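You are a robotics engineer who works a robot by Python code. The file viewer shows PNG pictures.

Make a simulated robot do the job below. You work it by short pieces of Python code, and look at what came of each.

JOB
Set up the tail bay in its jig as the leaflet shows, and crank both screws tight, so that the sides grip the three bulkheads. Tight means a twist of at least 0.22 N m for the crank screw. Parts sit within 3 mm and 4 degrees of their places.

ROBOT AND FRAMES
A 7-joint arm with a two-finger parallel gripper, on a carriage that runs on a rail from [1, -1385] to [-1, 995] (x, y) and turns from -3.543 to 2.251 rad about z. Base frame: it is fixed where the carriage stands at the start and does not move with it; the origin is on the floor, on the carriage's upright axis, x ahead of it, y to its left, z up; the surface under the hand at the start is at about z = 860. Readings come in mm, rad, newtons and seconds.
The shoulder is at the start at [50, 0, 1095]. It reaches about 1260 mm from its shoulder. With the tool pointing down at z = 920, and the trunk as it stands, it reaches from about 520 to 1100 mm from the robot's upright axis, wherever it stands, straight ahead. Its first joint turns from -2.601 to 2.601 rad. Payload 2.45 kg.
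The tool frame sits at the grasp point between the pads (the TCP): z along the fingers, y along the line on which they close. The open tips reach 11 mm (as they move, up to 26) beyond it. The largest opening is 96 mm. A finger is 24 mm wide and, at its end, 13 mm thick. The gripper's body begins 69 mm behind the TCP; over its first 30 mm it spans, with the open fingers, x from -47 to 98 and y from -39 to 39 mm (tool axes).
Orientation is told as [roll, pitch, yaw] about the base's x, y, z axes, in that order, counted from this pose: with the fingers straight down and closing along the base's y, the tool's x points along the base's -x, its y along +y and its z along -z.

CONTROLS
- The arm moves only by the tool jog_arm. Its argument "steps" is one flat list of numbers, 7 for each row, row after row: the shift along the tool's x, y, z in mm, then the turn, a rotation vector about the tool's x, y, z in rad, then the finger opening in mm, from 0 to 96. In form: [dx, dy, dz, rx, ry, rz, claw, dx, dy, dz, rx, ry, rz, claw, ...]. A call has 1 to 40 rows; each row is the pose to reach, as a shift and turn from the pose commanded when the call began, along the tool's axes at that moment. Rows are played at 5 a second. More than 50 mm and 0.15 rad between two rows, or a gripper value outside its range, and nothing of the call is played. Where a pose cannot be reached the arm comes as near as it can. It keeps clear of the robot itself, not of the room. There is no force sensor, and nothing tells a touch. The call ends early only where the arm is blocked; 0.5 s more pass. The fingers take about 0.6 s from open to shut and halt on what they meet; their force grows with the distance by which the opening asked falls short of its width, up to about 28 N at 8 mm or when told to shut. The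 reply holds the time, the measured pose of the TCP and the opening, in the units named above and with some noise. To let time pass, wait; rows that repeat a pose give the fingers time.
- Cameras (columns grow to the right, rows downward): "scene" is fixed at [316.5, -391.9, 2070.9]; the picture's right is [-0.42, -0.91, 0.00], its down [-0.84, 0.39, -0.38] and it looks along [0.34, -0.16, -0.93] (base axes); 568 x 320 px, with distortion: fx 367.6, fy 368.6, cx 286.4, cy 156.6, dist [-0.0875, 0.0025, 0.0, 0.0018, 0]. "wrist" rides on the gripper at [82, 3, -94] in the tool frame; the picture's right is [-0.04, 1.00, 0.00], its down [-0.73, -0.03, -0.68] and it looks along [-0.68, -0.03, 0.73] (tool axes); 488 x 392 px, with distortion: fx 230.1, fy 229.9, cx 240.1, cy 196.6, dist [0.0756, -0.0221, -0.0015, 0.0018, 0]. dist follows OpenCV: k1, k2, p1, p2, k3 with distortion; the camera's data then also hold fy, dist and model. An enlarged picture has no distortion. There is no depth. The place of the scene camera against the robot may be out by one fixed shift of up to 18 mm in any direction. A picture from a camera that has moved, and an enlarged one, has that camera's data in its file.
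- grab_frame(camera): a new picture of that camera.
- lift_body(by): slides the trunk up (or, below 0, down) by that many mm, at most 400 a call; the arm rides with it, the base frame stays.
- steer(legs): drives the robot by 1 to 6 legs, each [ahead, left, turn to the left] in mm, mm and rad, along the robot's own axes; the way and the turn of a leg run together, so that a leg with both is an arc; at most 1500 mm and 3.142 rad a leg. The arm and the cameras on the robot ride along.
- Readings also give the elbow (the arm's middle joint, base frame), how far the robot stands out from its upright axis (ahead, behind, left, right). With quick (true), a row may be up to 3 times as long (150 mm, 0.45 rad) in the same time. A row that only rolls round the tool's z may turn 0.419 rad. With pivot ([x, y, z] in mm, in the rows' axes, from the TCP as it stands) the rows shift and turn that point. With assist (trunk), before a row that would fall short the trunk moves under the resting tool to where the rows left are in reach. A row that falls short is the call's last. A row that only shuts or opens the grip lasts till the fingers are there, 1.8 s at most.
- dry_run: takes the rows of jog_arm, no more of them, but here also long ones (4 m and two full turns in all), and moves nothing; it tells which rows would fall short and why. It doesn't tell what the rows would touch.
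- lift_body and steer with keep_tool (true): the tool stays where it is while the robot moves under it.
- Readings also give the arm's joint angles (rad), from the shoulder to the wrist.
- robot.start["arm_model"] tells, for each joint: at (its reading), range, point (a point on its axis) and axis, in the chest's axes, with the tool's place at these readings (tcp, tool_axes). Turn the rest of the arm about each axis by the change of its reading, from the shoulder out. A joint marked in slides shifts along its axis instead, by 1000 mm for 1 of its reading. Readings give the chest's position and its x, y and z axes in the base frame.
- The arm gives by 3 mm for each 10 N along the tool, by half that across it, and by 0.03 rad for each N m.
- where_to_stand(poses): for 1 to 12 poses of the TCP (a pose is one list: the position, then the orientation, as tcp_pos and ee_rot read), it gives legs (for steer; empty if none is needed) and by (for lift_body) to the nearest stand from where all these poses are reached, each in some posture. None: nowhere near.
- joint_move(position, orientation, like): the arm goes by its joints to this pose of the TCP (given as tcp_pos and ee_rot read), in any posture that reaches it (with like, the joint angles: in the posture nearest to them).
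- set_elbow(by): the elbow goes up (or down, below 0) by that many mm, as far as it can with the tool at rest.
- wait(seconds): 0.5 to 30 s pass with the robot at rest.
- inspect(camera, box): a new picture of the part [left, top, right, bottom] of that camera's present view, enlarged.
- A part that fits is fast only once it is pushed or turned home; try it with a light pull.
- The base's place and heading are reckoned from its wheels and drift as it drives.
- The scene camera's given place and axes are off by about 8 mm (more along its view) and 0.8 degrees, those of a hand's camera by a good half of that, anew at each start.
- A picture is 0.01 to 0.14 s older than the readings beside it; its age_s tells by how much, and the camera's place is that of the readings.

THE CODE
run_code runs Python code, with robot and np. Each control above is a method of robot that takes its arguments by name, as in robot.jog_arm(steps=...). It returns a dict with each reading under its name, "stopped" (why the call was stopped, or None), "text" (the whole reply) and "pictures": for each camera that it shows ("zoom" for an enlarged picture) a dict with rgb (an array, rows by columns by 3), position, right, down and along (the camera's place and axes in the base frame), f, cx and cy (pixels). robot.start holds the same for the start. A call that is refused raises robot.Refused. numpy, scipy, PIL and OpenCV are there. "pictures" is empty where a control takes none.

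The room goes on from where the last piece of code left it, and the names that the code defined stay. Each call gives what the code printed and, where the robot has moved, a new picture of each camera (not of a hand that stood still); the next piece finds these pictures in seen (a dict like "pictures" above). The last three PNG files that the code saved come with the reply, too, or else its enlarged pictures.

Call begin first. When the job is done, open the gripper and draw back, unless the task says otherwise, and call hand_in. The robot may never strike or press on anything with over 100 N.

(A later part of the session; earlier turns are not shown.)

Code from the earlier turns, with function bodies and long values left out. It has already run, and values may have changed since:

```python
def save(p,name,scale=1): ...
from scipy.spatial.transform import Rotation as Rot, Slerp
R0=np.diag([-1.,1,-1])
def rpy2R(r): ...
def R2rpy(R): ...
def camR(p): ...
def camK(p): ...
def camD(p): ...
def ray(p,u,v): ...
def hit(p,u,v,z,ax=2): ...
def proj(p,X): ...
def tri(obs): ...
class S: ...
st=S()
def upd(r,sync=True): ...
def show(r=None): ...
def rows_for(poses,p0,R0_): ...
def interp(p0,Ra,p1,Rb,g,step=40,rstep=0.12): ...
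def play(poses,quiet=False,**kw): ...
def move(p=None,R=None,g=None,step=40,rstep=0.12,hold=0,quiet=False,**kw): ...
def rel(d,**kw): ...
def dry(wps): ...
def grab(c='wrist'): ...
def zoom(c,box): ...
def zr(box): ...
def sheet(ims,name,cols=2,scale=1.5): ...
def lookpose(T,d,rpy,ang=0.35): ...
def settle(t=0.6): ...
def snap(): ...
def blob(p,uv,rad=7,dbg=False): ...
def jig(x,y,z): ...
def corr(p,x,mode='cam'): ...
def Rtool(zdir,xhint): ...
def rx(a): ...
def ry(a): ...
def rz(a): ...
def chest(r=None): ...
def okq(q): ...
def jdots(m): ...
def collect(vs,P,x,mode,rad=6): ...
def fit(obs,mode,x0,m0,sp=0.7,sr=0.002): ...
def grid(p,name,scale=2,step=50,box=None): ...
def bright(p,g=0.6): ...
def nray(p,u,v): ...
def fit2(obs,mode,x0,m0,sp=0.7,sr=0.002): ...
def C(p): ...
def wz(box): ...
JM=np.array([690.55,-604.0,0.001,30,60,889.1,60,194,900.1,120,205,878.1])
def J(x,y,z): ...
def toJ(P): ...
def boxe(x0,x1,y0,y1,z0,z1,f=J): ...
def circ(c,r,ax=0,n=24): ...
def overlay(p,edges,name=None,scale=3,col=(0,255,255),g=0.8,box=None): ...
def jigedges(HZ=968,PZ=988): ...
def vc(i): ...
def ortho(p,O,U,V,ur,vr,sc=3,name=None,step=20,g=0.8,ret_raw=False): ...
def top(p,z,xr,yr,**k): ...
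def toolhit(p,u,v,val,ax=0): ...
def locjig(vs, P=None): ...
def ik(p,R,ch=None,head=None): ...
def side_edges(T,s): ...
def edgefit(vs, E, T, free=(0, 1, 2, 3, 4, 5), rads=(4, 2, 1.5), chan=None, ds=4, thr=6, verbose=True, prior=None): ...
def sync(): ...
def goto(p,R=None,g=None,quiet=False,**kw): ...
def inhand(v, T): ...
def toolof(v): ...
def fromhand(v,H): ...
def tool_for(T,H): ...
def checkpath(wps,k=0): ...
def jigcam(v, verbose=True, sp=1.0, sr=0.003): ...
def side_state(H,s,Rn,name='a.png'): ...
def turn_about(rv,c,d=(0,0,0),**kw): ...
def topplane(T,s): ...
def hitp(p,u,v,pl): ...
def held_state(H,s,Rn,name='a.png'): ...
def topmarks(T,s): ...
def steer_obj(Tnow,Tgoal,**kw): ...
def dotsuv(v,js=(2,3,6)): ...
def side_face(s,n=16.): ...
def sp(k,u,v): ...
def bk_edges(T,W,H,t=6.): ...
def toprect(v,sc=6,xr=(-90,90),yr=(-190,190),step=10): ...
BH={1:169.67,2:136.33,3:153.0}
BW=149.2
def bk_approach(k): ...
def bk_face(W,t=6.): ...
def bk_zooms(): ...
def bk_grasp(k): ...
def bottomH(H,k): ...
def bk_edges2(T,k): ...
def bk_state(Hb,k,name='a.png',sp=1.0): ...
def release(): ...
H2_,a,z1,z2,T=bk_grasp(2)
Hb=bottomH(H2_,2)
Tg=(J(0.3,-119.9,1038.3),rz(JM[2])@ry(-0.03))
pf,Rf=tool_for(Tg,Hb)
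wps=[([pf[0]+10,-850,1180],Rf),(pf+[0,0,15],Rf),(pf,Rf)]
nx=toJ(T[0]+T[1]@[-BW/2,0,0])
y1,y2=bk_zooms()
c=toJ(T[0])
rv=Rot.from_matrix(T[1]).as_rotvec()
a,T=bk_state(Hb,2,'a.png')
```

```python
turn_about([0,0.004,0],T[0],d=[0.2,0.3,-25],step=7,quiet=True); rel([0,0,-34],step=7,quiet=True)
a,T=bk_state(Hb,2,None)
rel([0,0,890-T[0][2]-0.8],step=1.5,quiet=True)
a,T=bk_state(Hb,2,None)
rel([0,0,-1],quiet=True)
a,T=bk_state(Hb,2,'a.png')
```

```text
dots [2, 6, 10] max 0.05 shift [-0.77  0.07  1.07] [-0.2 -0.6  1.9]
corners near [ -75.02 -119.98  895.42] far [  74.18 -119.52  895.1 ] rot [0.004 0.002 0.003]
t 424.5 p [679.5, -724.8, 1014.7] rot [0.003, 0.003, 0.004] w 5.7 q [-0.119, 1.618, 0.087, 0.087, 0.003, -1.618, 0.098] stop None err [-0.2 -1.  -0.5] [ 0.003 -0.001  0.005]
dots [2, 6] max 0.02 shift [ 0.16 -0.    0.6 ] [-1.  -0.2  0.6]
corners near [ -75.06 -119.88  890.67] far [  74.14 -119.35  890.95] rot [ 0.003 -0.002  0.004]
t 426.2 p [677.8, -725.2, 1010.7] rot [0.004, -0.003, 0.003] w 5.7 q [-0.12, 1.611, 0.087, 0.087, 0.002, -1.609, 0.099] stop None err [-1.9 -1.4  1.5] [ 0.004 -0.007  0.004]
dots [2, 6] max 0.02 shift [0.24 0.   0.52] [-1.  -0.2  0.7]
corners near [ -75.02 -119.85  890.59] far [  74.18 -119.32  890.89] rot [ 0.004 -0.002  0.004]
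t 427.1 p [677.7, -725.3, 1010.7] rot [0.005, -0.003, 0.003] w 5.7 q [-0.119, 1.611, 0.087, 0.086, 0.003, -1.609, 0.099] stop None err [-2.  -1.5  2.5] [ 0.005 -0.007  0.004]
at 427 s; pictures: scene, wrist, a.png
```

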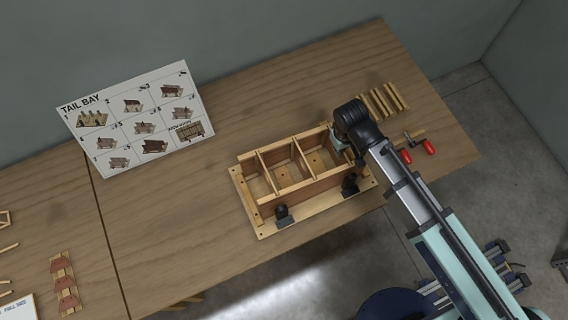

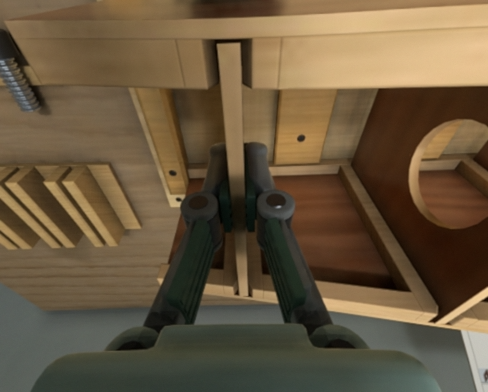

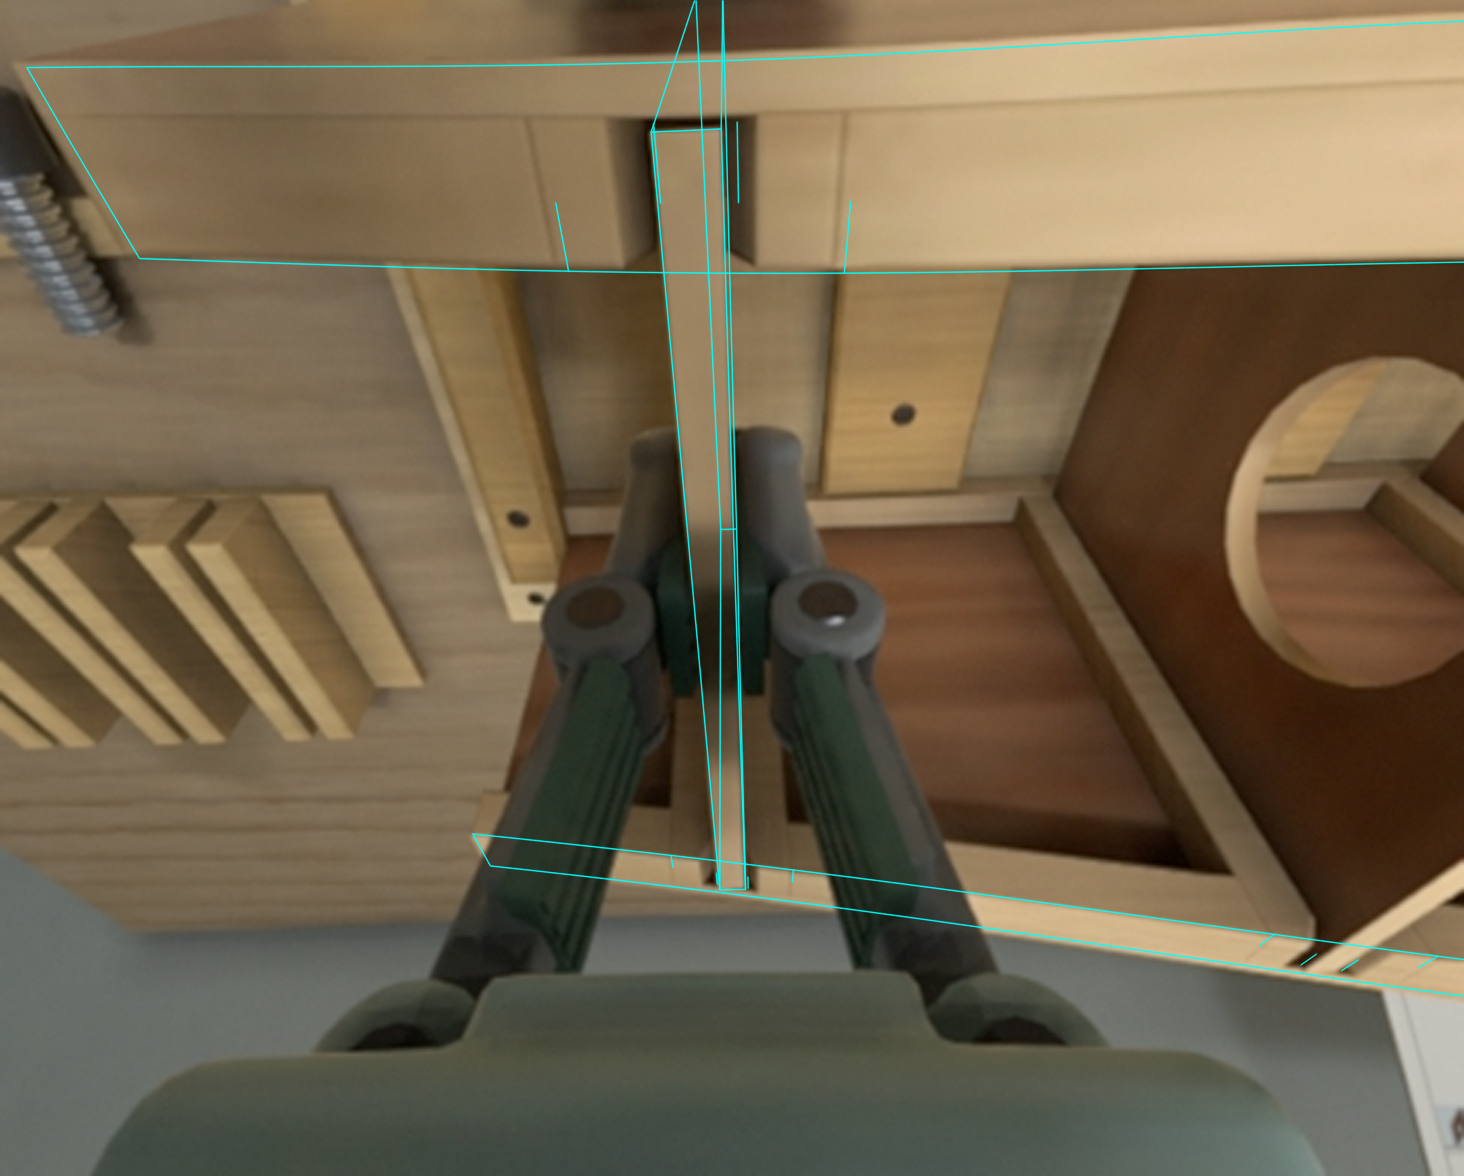

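```python
release()
move([640,-980,1130],[0,0,0],g=96,quiet=True)
cv=[];cz=[]
def zoom_at(v,X,half=50):
    u,w=proj(v,X)[0]; hw=half*1.245
    u=np.clip(u,hw,488-hw); w=np.clip(w,half,392-half)
    return wz([u-hw,w-half,u+hw,w+half])
for p,rpy in (([610,-985,1000],[0,0,0]),([640,-950,1000],[0,0,-1.57]),([640,-1000,1030],[0,0,1.57])):
    print(ik(p,rpy2R(rpy))[0])
    r=move(p,rpy,quiet=True)
    if r['stopped']: break
    cv.append(C(snap())); cz.append([zoom_at(cv[-1],[640,y,875],55) for y in(-945,-1045)])
sheet(cv,'a.png',2,1.5); sheet(sum(cz,[]),'b.png',2,1.5)
```

```text
[  0.317   1.596 592.861  -0.     -1.596  -0.334]
[  0.247   1.595 611.252  -0.     -1.595   1.306]
[  0.324   1.642 627.579  -0.     -1.642  -1.911]
at 446 s; pictures: scene, wrist, a.png, b.png
```

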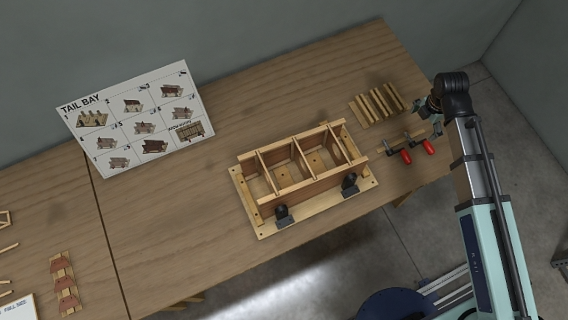

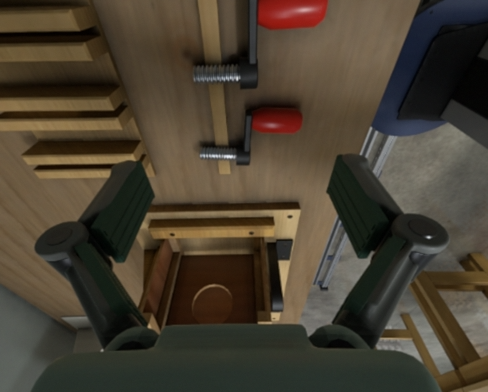

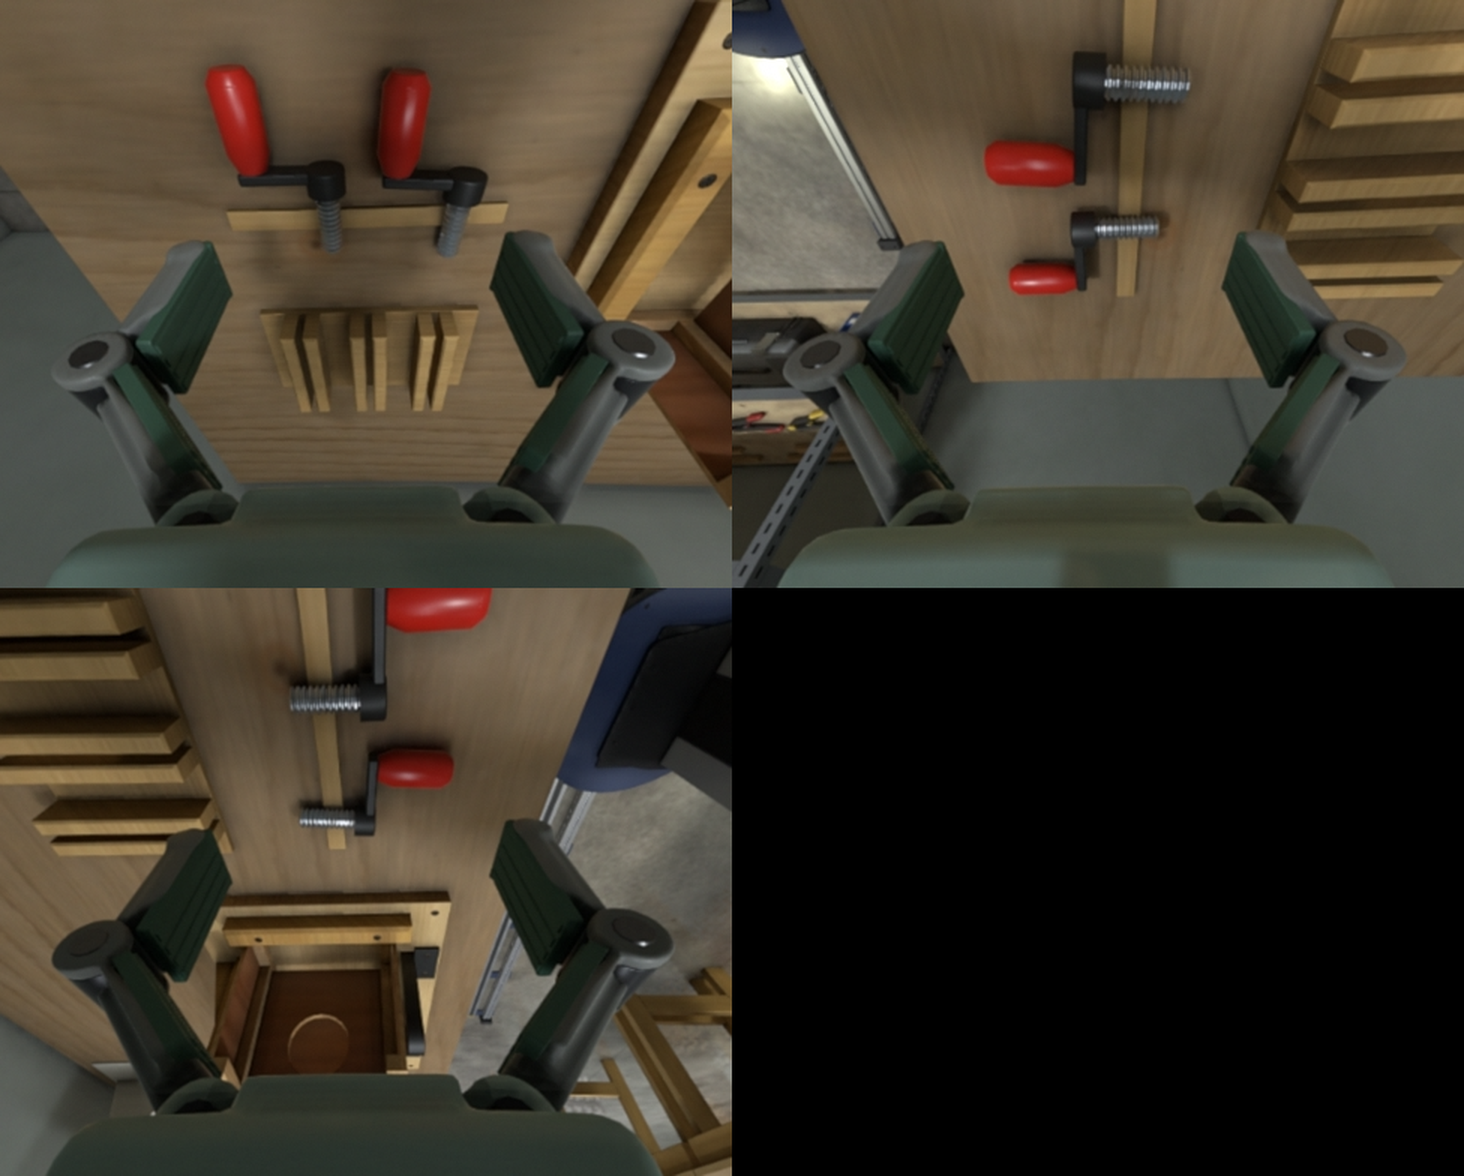

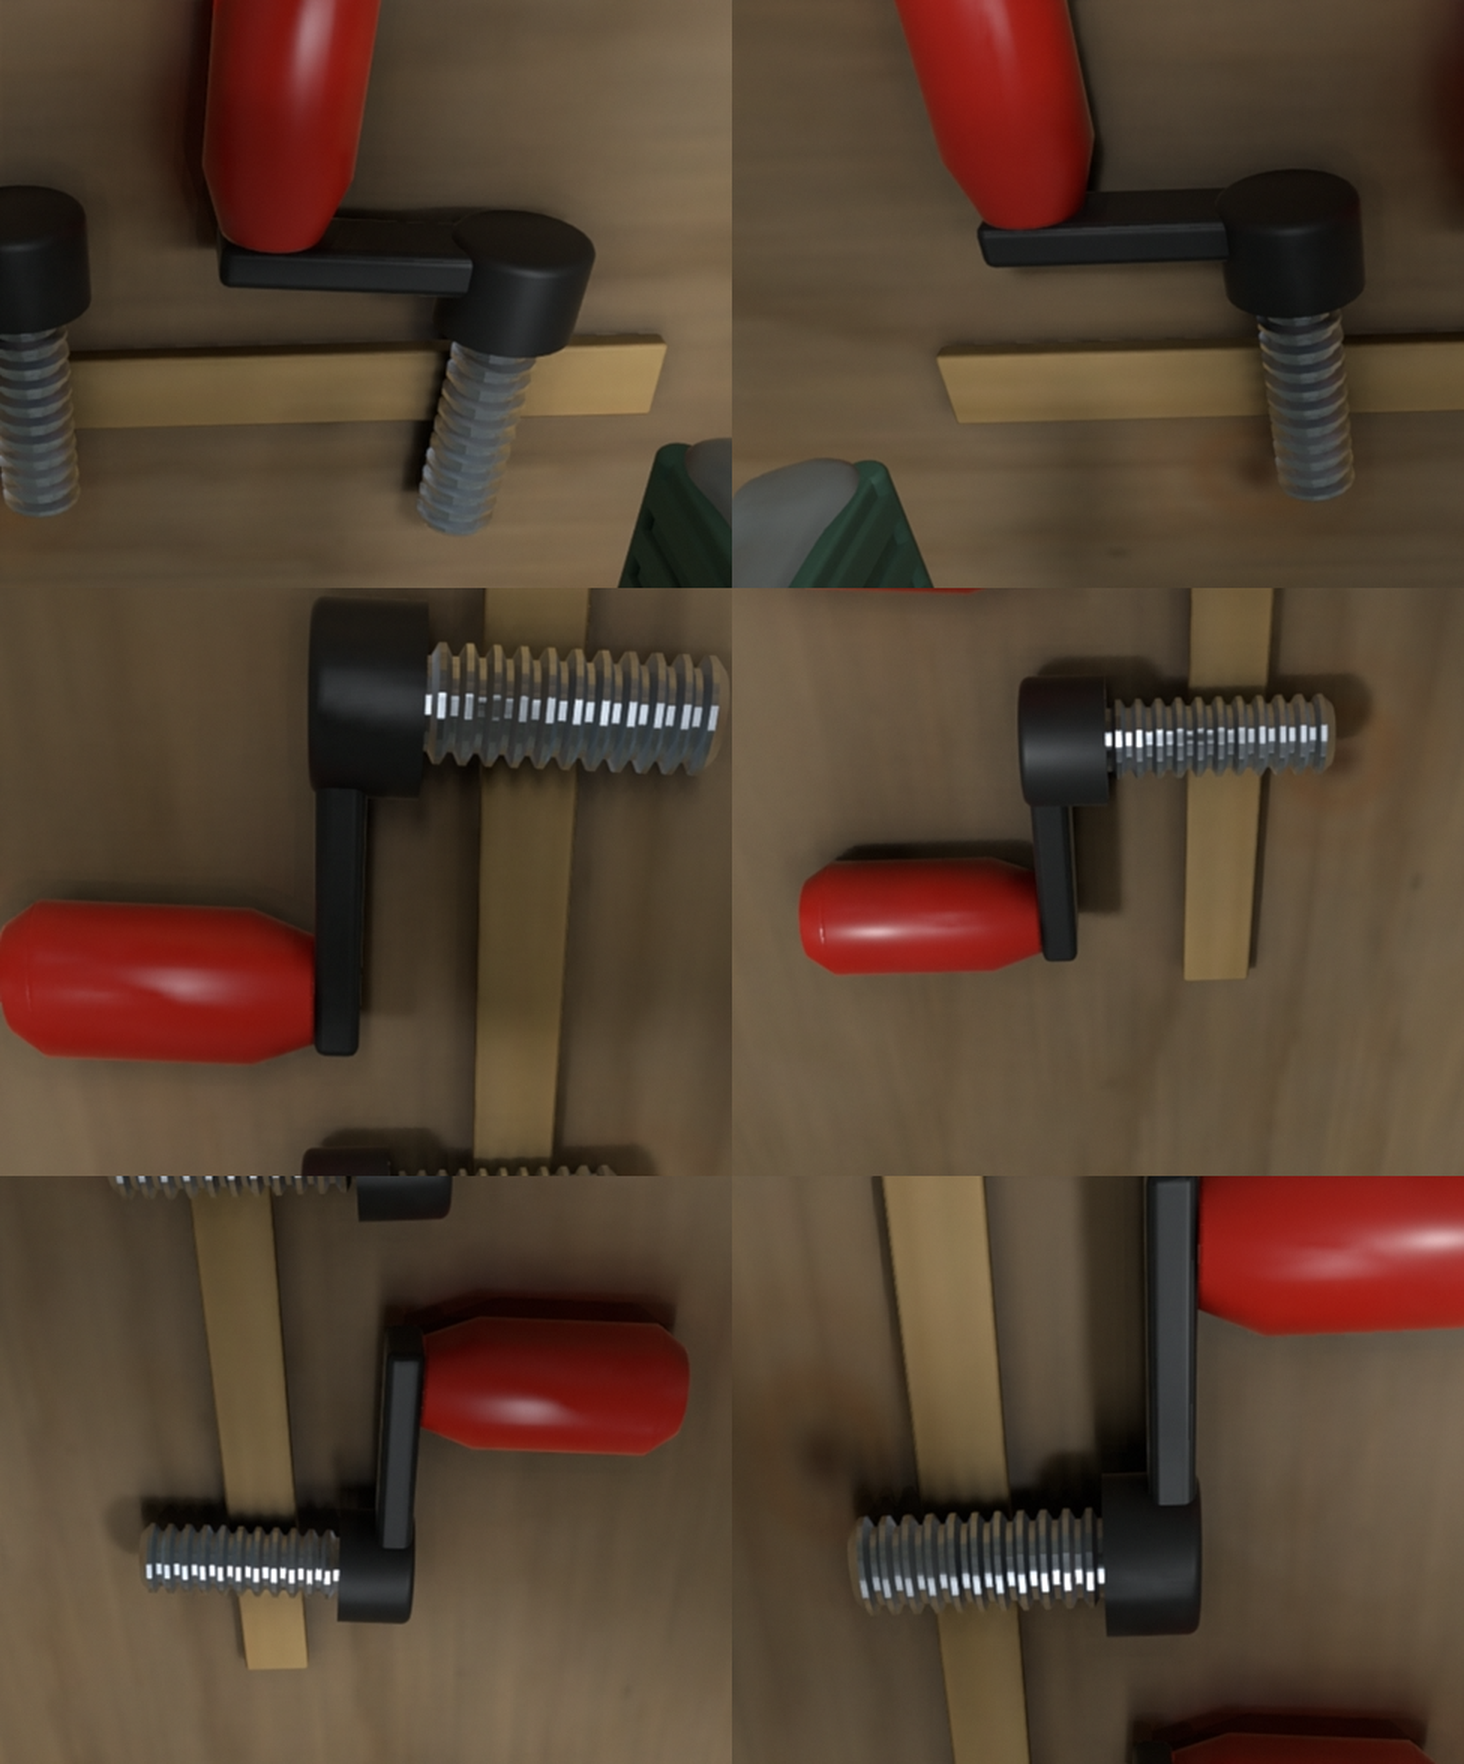

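```python
def topx(p,z,xr,yr,**k): return ortho(p,[0,0,z],[1,0,0],[0,-1,0],xr,(-yr[1],-yr[0]),**k)
sheet([topx(cz[1][0],873,(560,700),(-1000,-890),sc=6,step=10,g=0.6),topx(cz[1][1],873,(560,700),(-1100,-990),sc=6,step=10,g=0.6),topx(cz[2][0],873,(560,700),(-1000,-890),sc=6,step=10,g=0.6),topx(cv[2],873,(560,700),(-1100,-990),sc=6,step=10,g=0.6),topx(cv[0],873,(560,700),(-1000,-890),sc=6,step=10,g=0.6),topx(cv[0],873,(560,700),(-1100,-990),sc=6,step=10,g=0.6)],'a.png',2,1)
```

```text
at 446 s; pictures: a.png
```

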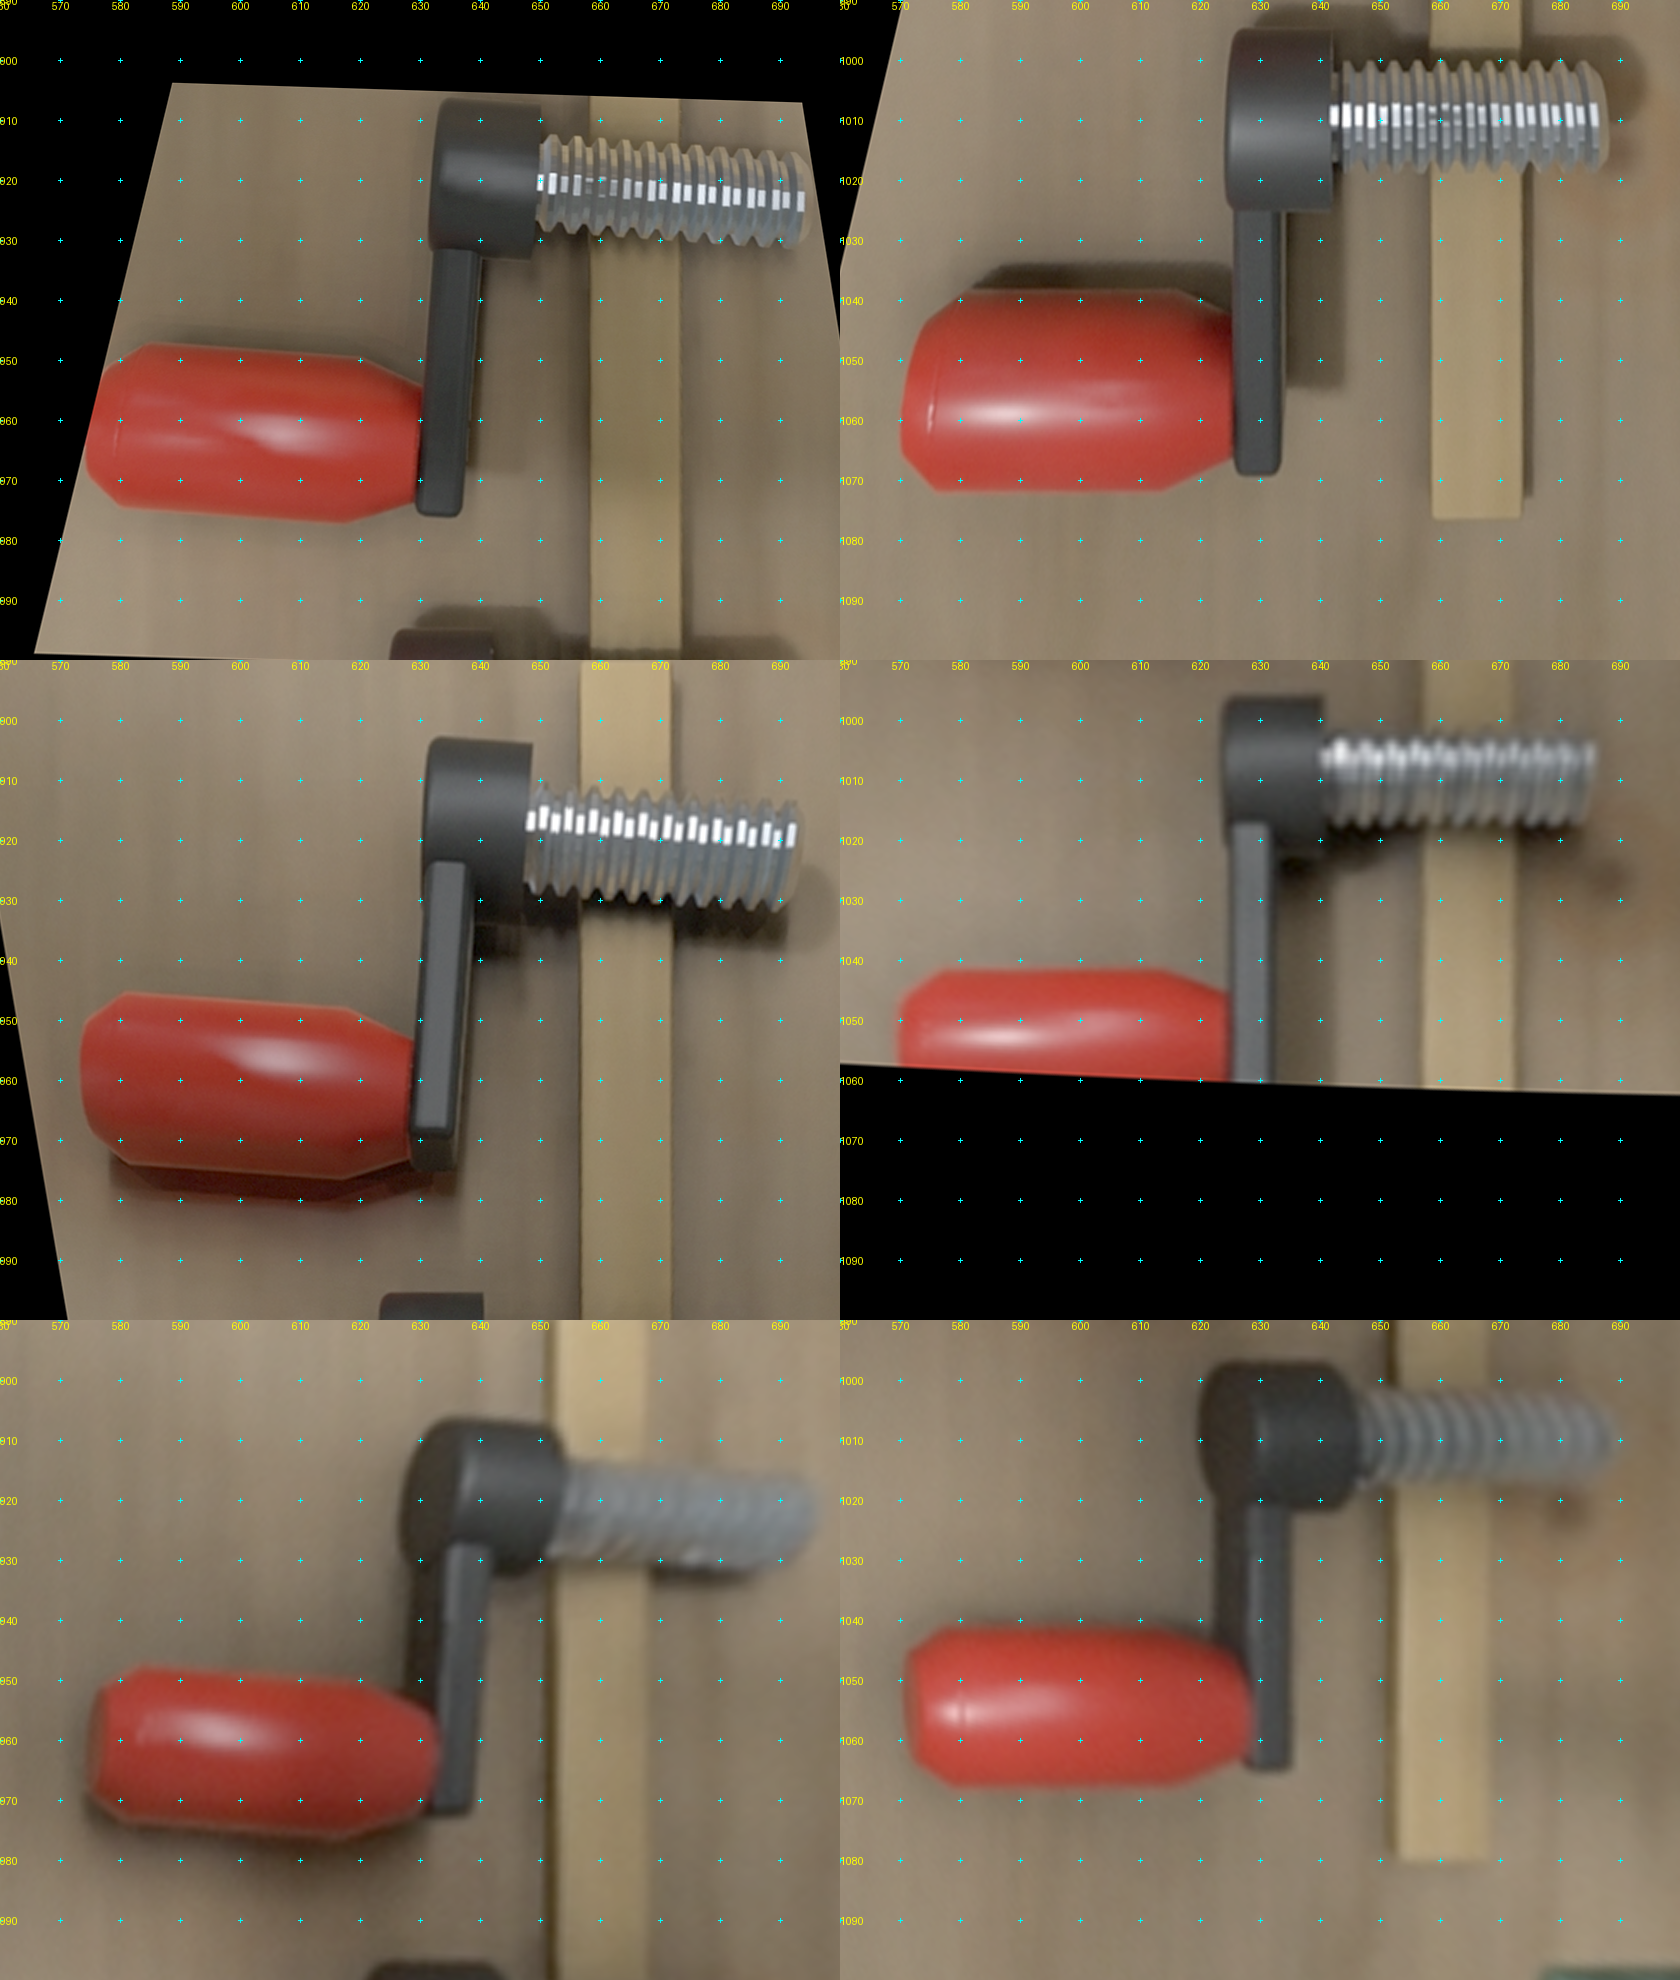

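```python
move([600,-980,1080],[0,0,0],quiet=True)
r=robot.steer(legs=[[0,-190,0]],keep_tool=True); print(r['text']); upd(r)
hv={}
move([530,-800,1060],[0,0,0],quiet=True)
for key,p in (('R1',[510,-700,1020]),('R2',[500,-745,950]),('L1',[510,-460,1020]),('L2',[500,-505,950])):
    print(ik(p,R0)[0])
    move(p,[0,0,0],g=96,quiet=True); v=C(snap()); hv[key]=(v,zoom_at(v,J(-104,-120 if key[0]=='R' else 120,966),40))
sheet([hv[k][0] for k in hv],'a.png',2,1.4)
sheet([overlay(hv[k][1],jigedges(966,1005),None,1.5,g=0.5) for k in hv],'b.png',2,1)
```

```text
t: 453.7
tcp_pos: [600.6, -977.8, 1078.8]
ee_rot: [-0.006, -0.003, 0.006]
gripper_width: 95.8
joint angles: [-0.017, 1.742, 0.049, 0.049, -0.005, -1.74, -0.003]
elbow: [503.5, -976.6, 1280.9]
trunk travel left (down, up): [-707.0, 3.0]
robot x, y, heading: [1.1, -973.1, -0.014]
stands out: [647.0, 267.0, 2183.0, 621.0]
chest position: [-0.8, -977.1, 1201.1]
chest axes: [[0.9999, -0.0157, 0.0], [0.0157, 0.9999, 0.0003], [0.0, -0.0003, 1.0]]
[ -0.558   1.637 539.074  -0.     -1.637   0.542]
[ -0.492   1.503 508.35   -0.     -1.503   0.476]
[ -0.859   1.622 693.751   0.     -1.622   0.843]
[ -0.824   1.518 653.884  -0.     -1.518   0.809]
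at 464 s; pictures: scene, wrist, a.png, b.png
```

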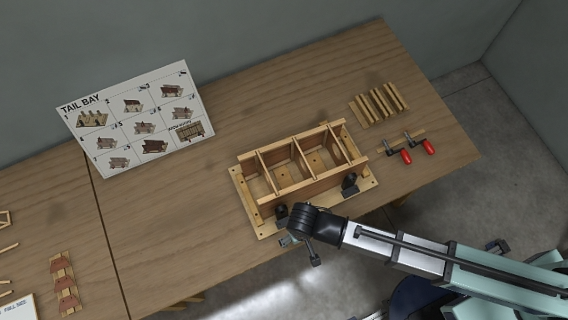

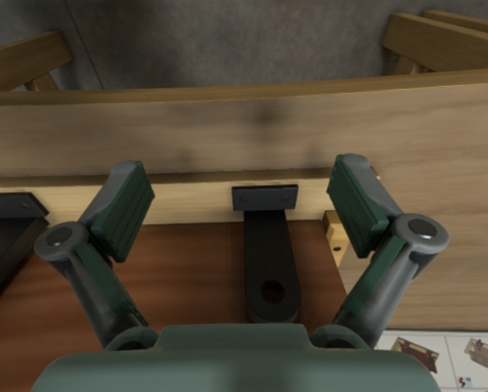

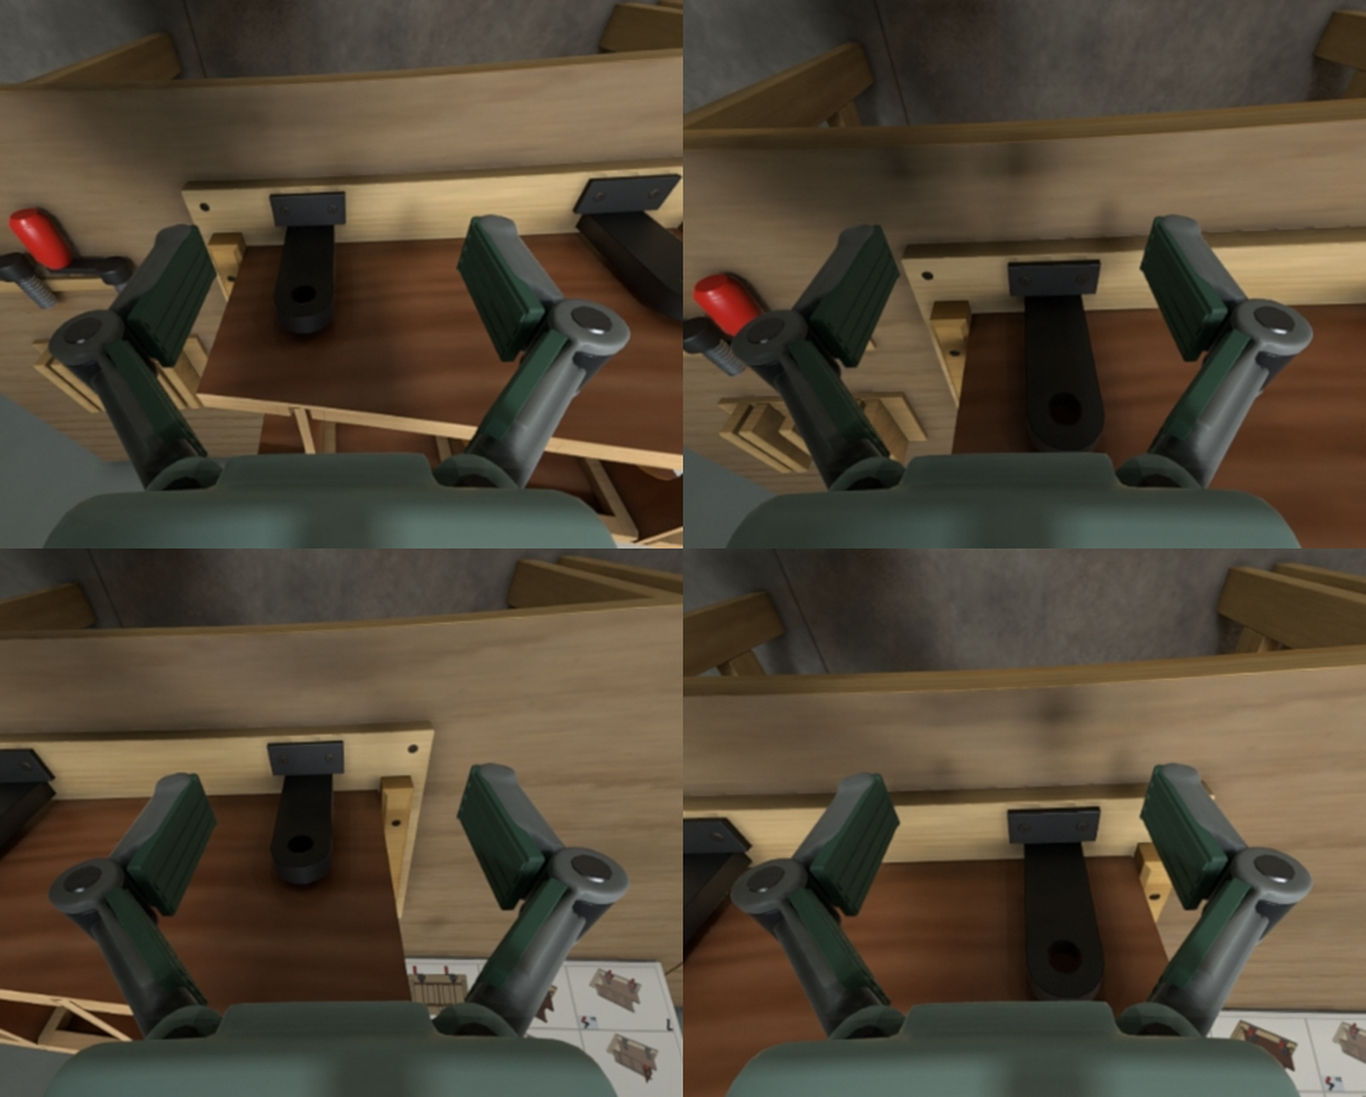

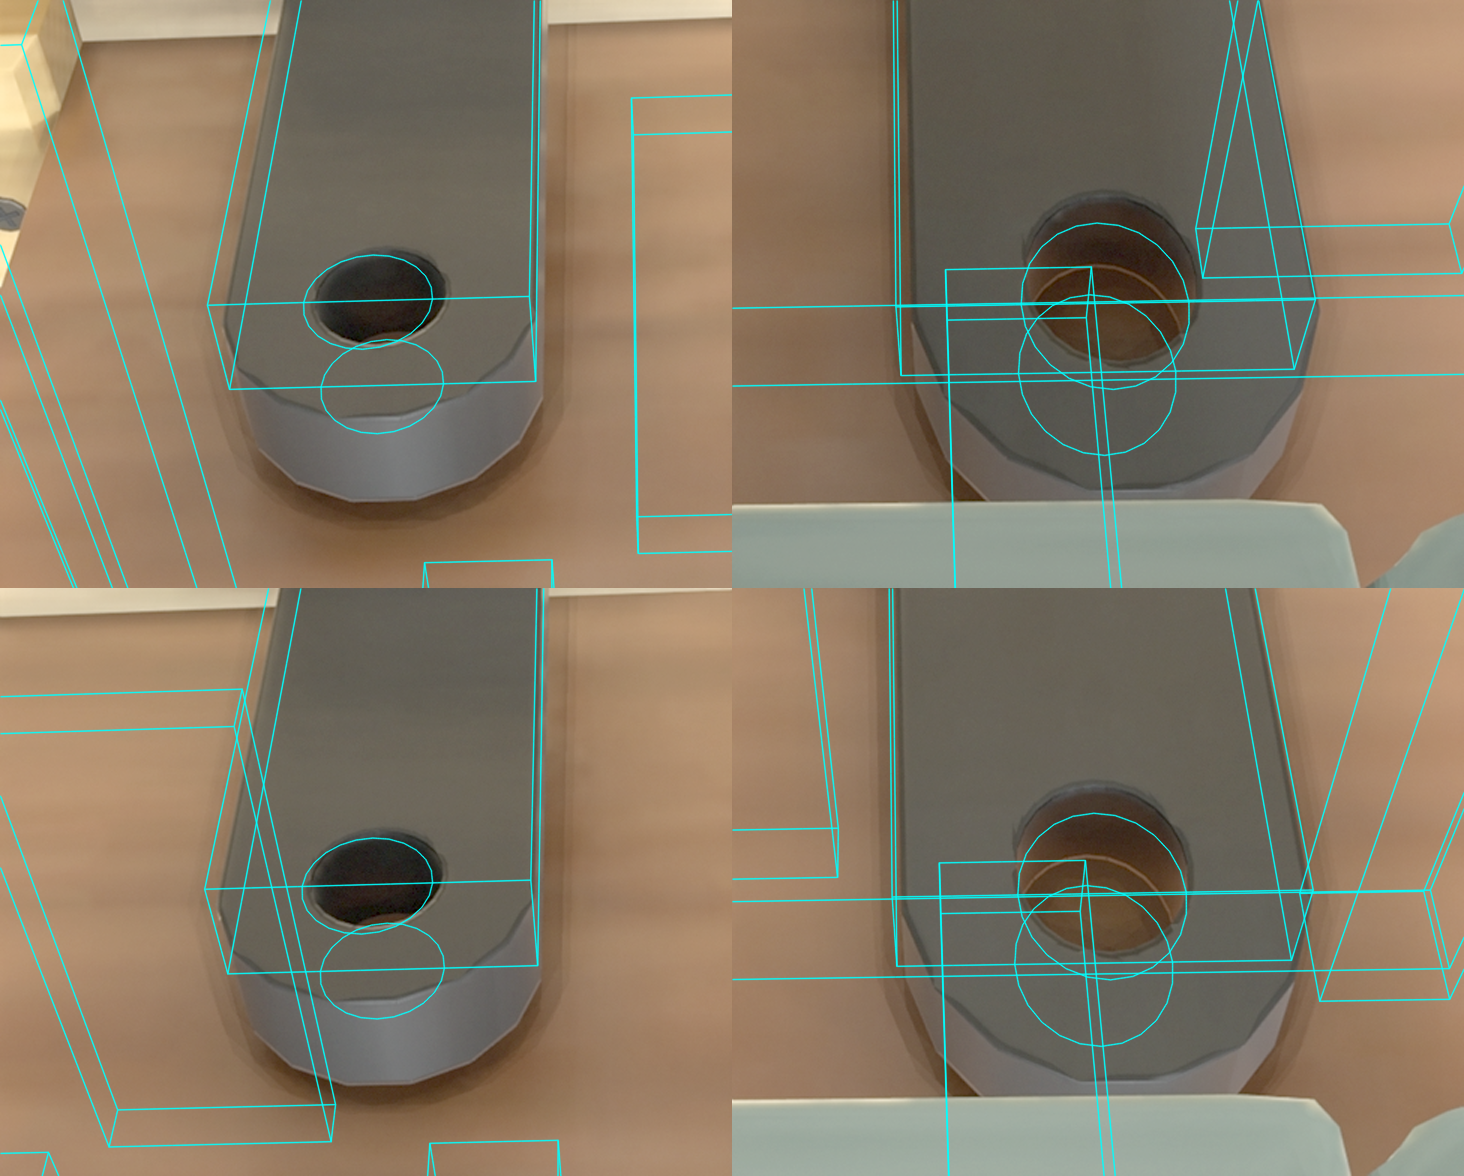

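```python
f=lambda u:(u+.5)/1.5-.5
HR=tri([(hv['R1'][1],f(380),f(297)),(hv['R2'][1],f(380),f(279))]); HL=tri([(hv['L1'][1],f(377),f(293)),(hv['L2'][1],f(371),f(281))])
print(HR,toJ(HR[0]),HL,toJ(HL[0]))
for k in hv:
    v=hv[k][0]; c=jigcam(v)
def frontv(v,x,y0,z0=963,r=25): return ortho(v,[x,0,0],[0,-1,0],[0,0,-1],(-y0-r,-y0+r),(-z0-r,-z0+r),sc=12,step=5,g=0.5)
sheet([frontv(hv['R1'][1],587.5,-724),frontv(hv['R2'][1],587.5,-724),frontv(hv['L1'][1],587.5,-484),frontv(hv['L2'][1],587.5,-484)],'a.png',2,1)
```

```text
(array([ 589.572, -723.355,  962.42 ]), [0.1881744966468839, 0.18817449664681113]) [-100.937 -118.905  962.42 ] (array([ 589.849, -483.823,  962.153]), [0.11808746949876374, 0.11808746949876353]) [-100.541  120.628  962.153]
dots [8] max 0.01 shift [-0.36 -0.47  0.02] [ 0.7 -1.4 -0. ]
dots [4, 8] max 0.1 shift [-0.54 -0.37  0.63] [-2.  -1.9  2.7]
dots [5, 9] max 0.1 shift [-0.65 -0.23  0.53] [-0.  -0.3 -0.2]
dots [5] max 0.01 shift [ 0.22 -0.02  0.32] [-0.8  0.1  0.3]
at 464 s; pictures: a.png
```

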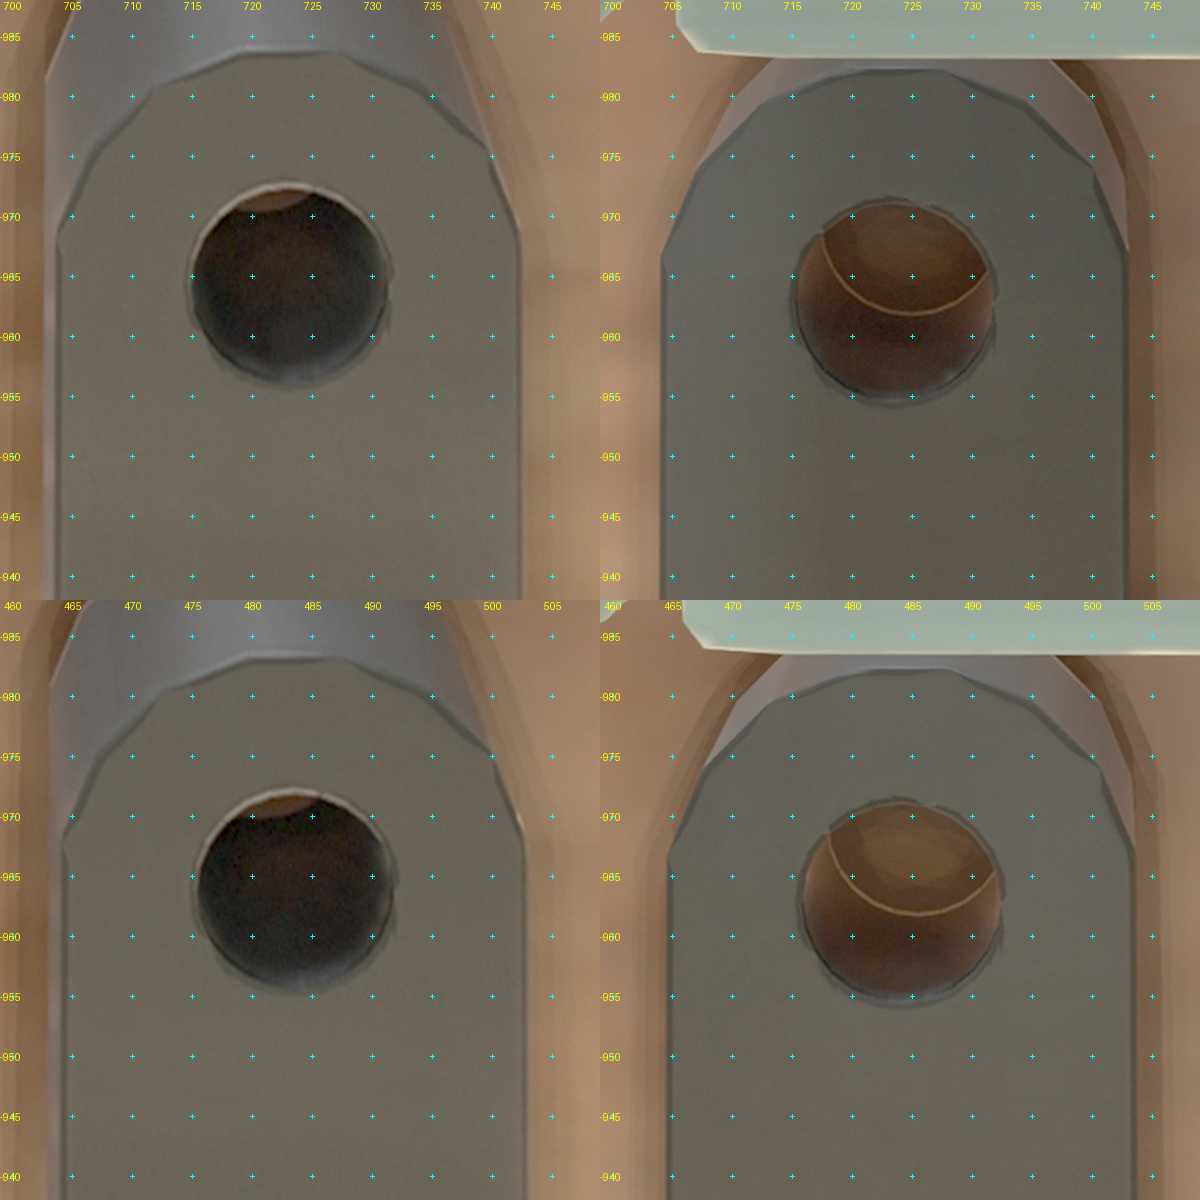

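```python
def scr_edges(T,ang=None):
    # T: origin at hub back face on the axis, x to the tip, -y toward the handle
    f=lambda x,y,z:T[0]+T[1]@[x,y,z]; E=[]
    def ring(x,y,r):
        P=[f(x,y+r*np.cos(t),r*np.sin(t)) for t in np.linspace(0,2*np.pi,25)]; return list(zip(P[:-1],P[1:]))
    for x,r in((0,12.5),(17.3,12.5),(21,8),(40,8),(60.5,8),(62.3,6.3)): E+=ring(x,0,r)
    for x,r in((-0.5,8.5),(-11,13),(-48,13),(-54.5,9)): E+=ring(x,-45,r)
    E+=boxe(0.5,7.7,-53,-10,-8,8,f=f)
    return E
S1=(np.array([632.0,-918.6,873]),rz(-0.068)); S2=(np.array([624.8,-1009.3,873]),rz(0.0))
move([510,-600,1020],quiet=True); move([540,-850,1020],quiet=True)
pg=S1[0]+S1[1]@[-24,-45,14.3]; Rg=S1[1]@R0
move(pg+[0,0,100],Rg,g=44,quiet=True); move(pg+[0,0,35],step=15,quiet=True); a=C(snap()); show()
z=zoom_at(a,S1[0]+[10,-25,0],75)
overlay(z,scr_edges(S1),'a.png',2.5,g=0.6);
```

```text
t 469.9 p [604.6, -960.9, 922.6] rot [-0.001, -0.003, -0.068] w 44.1 q [-0.045, 1.459, 0.049, 0.049, 0.0, -1.457, 0.098] stop None err [-0.4  1.   0.3] [-0.001 -0.003 -0.   ]
at 470 s; pictures: scene, wrist, a.png
```

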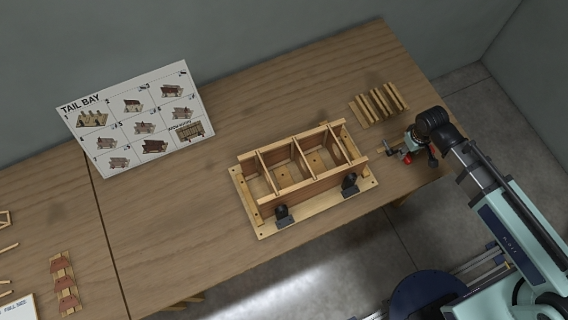

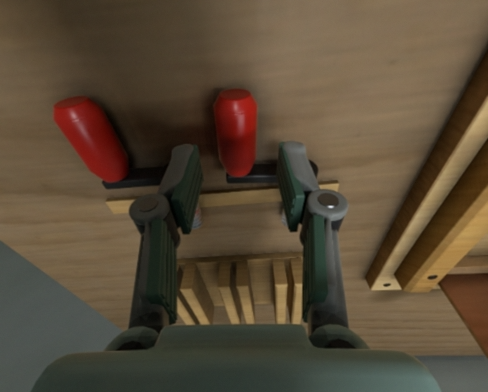

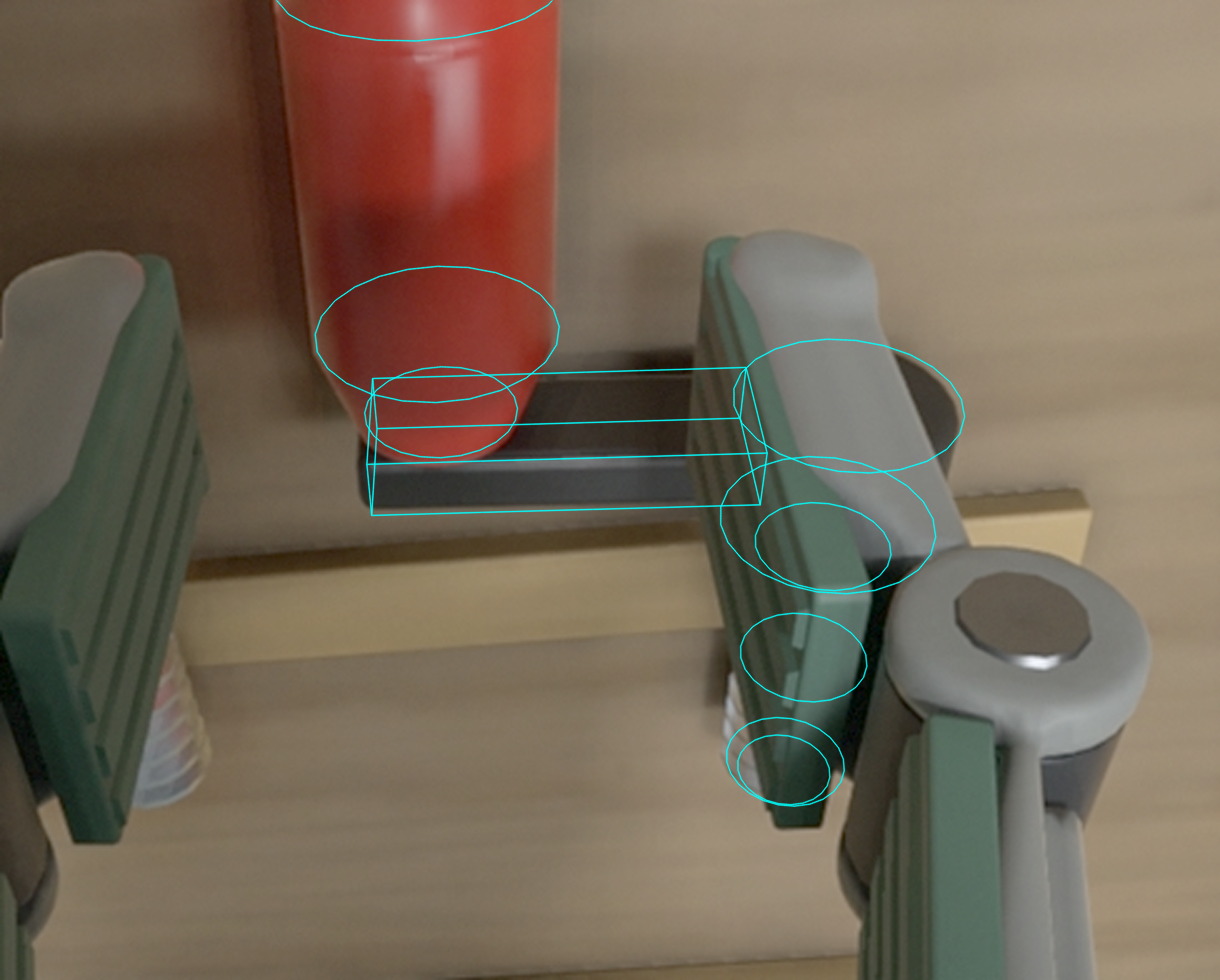

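```python
move(pg+[0,-0.4,0],step=8,quiet=True); move(g=30,hold=1,quiet=True); move(g=0,hold=3); a0=C(snap())
p0=st.cp.copy(); ey=S1[1][:,1]
ps=[(p0+ey*45*(1-np.cos(t))+np.array([0,0,45*np.sin(t)+1.0*t]),st.cR,0) for t in np.linspace(0,np.pi/4,7)[1:]]
play(ps); a1=C(snap())
sheet([a0,a1],'a.png',2,1.6)
```

```text
t 473.3 p [604.4, -962.5, 889.3] rot [-0.001, -0.003, -0.068] w 25.4 q [-0.044, 1.398, 0.051, 0.051, -0.002, -1.396, 0.096] stop None err [-0.6 -0.2  2. ] [-0.001 -0.003 -0.   ]
t 475.5 p [605.5, -948.7, 919.7] rot [-0.002, -0.001, -0.069] w 25.4 q [-0.066, 1.456, 0.049, 0.049, -0.002, -1.454, 0.119] stop None err [-0.4  0.4 -0.2] [-0.002 -0.001 -0.001]
at 476 s; pictures: scene, wrist, a.png
```

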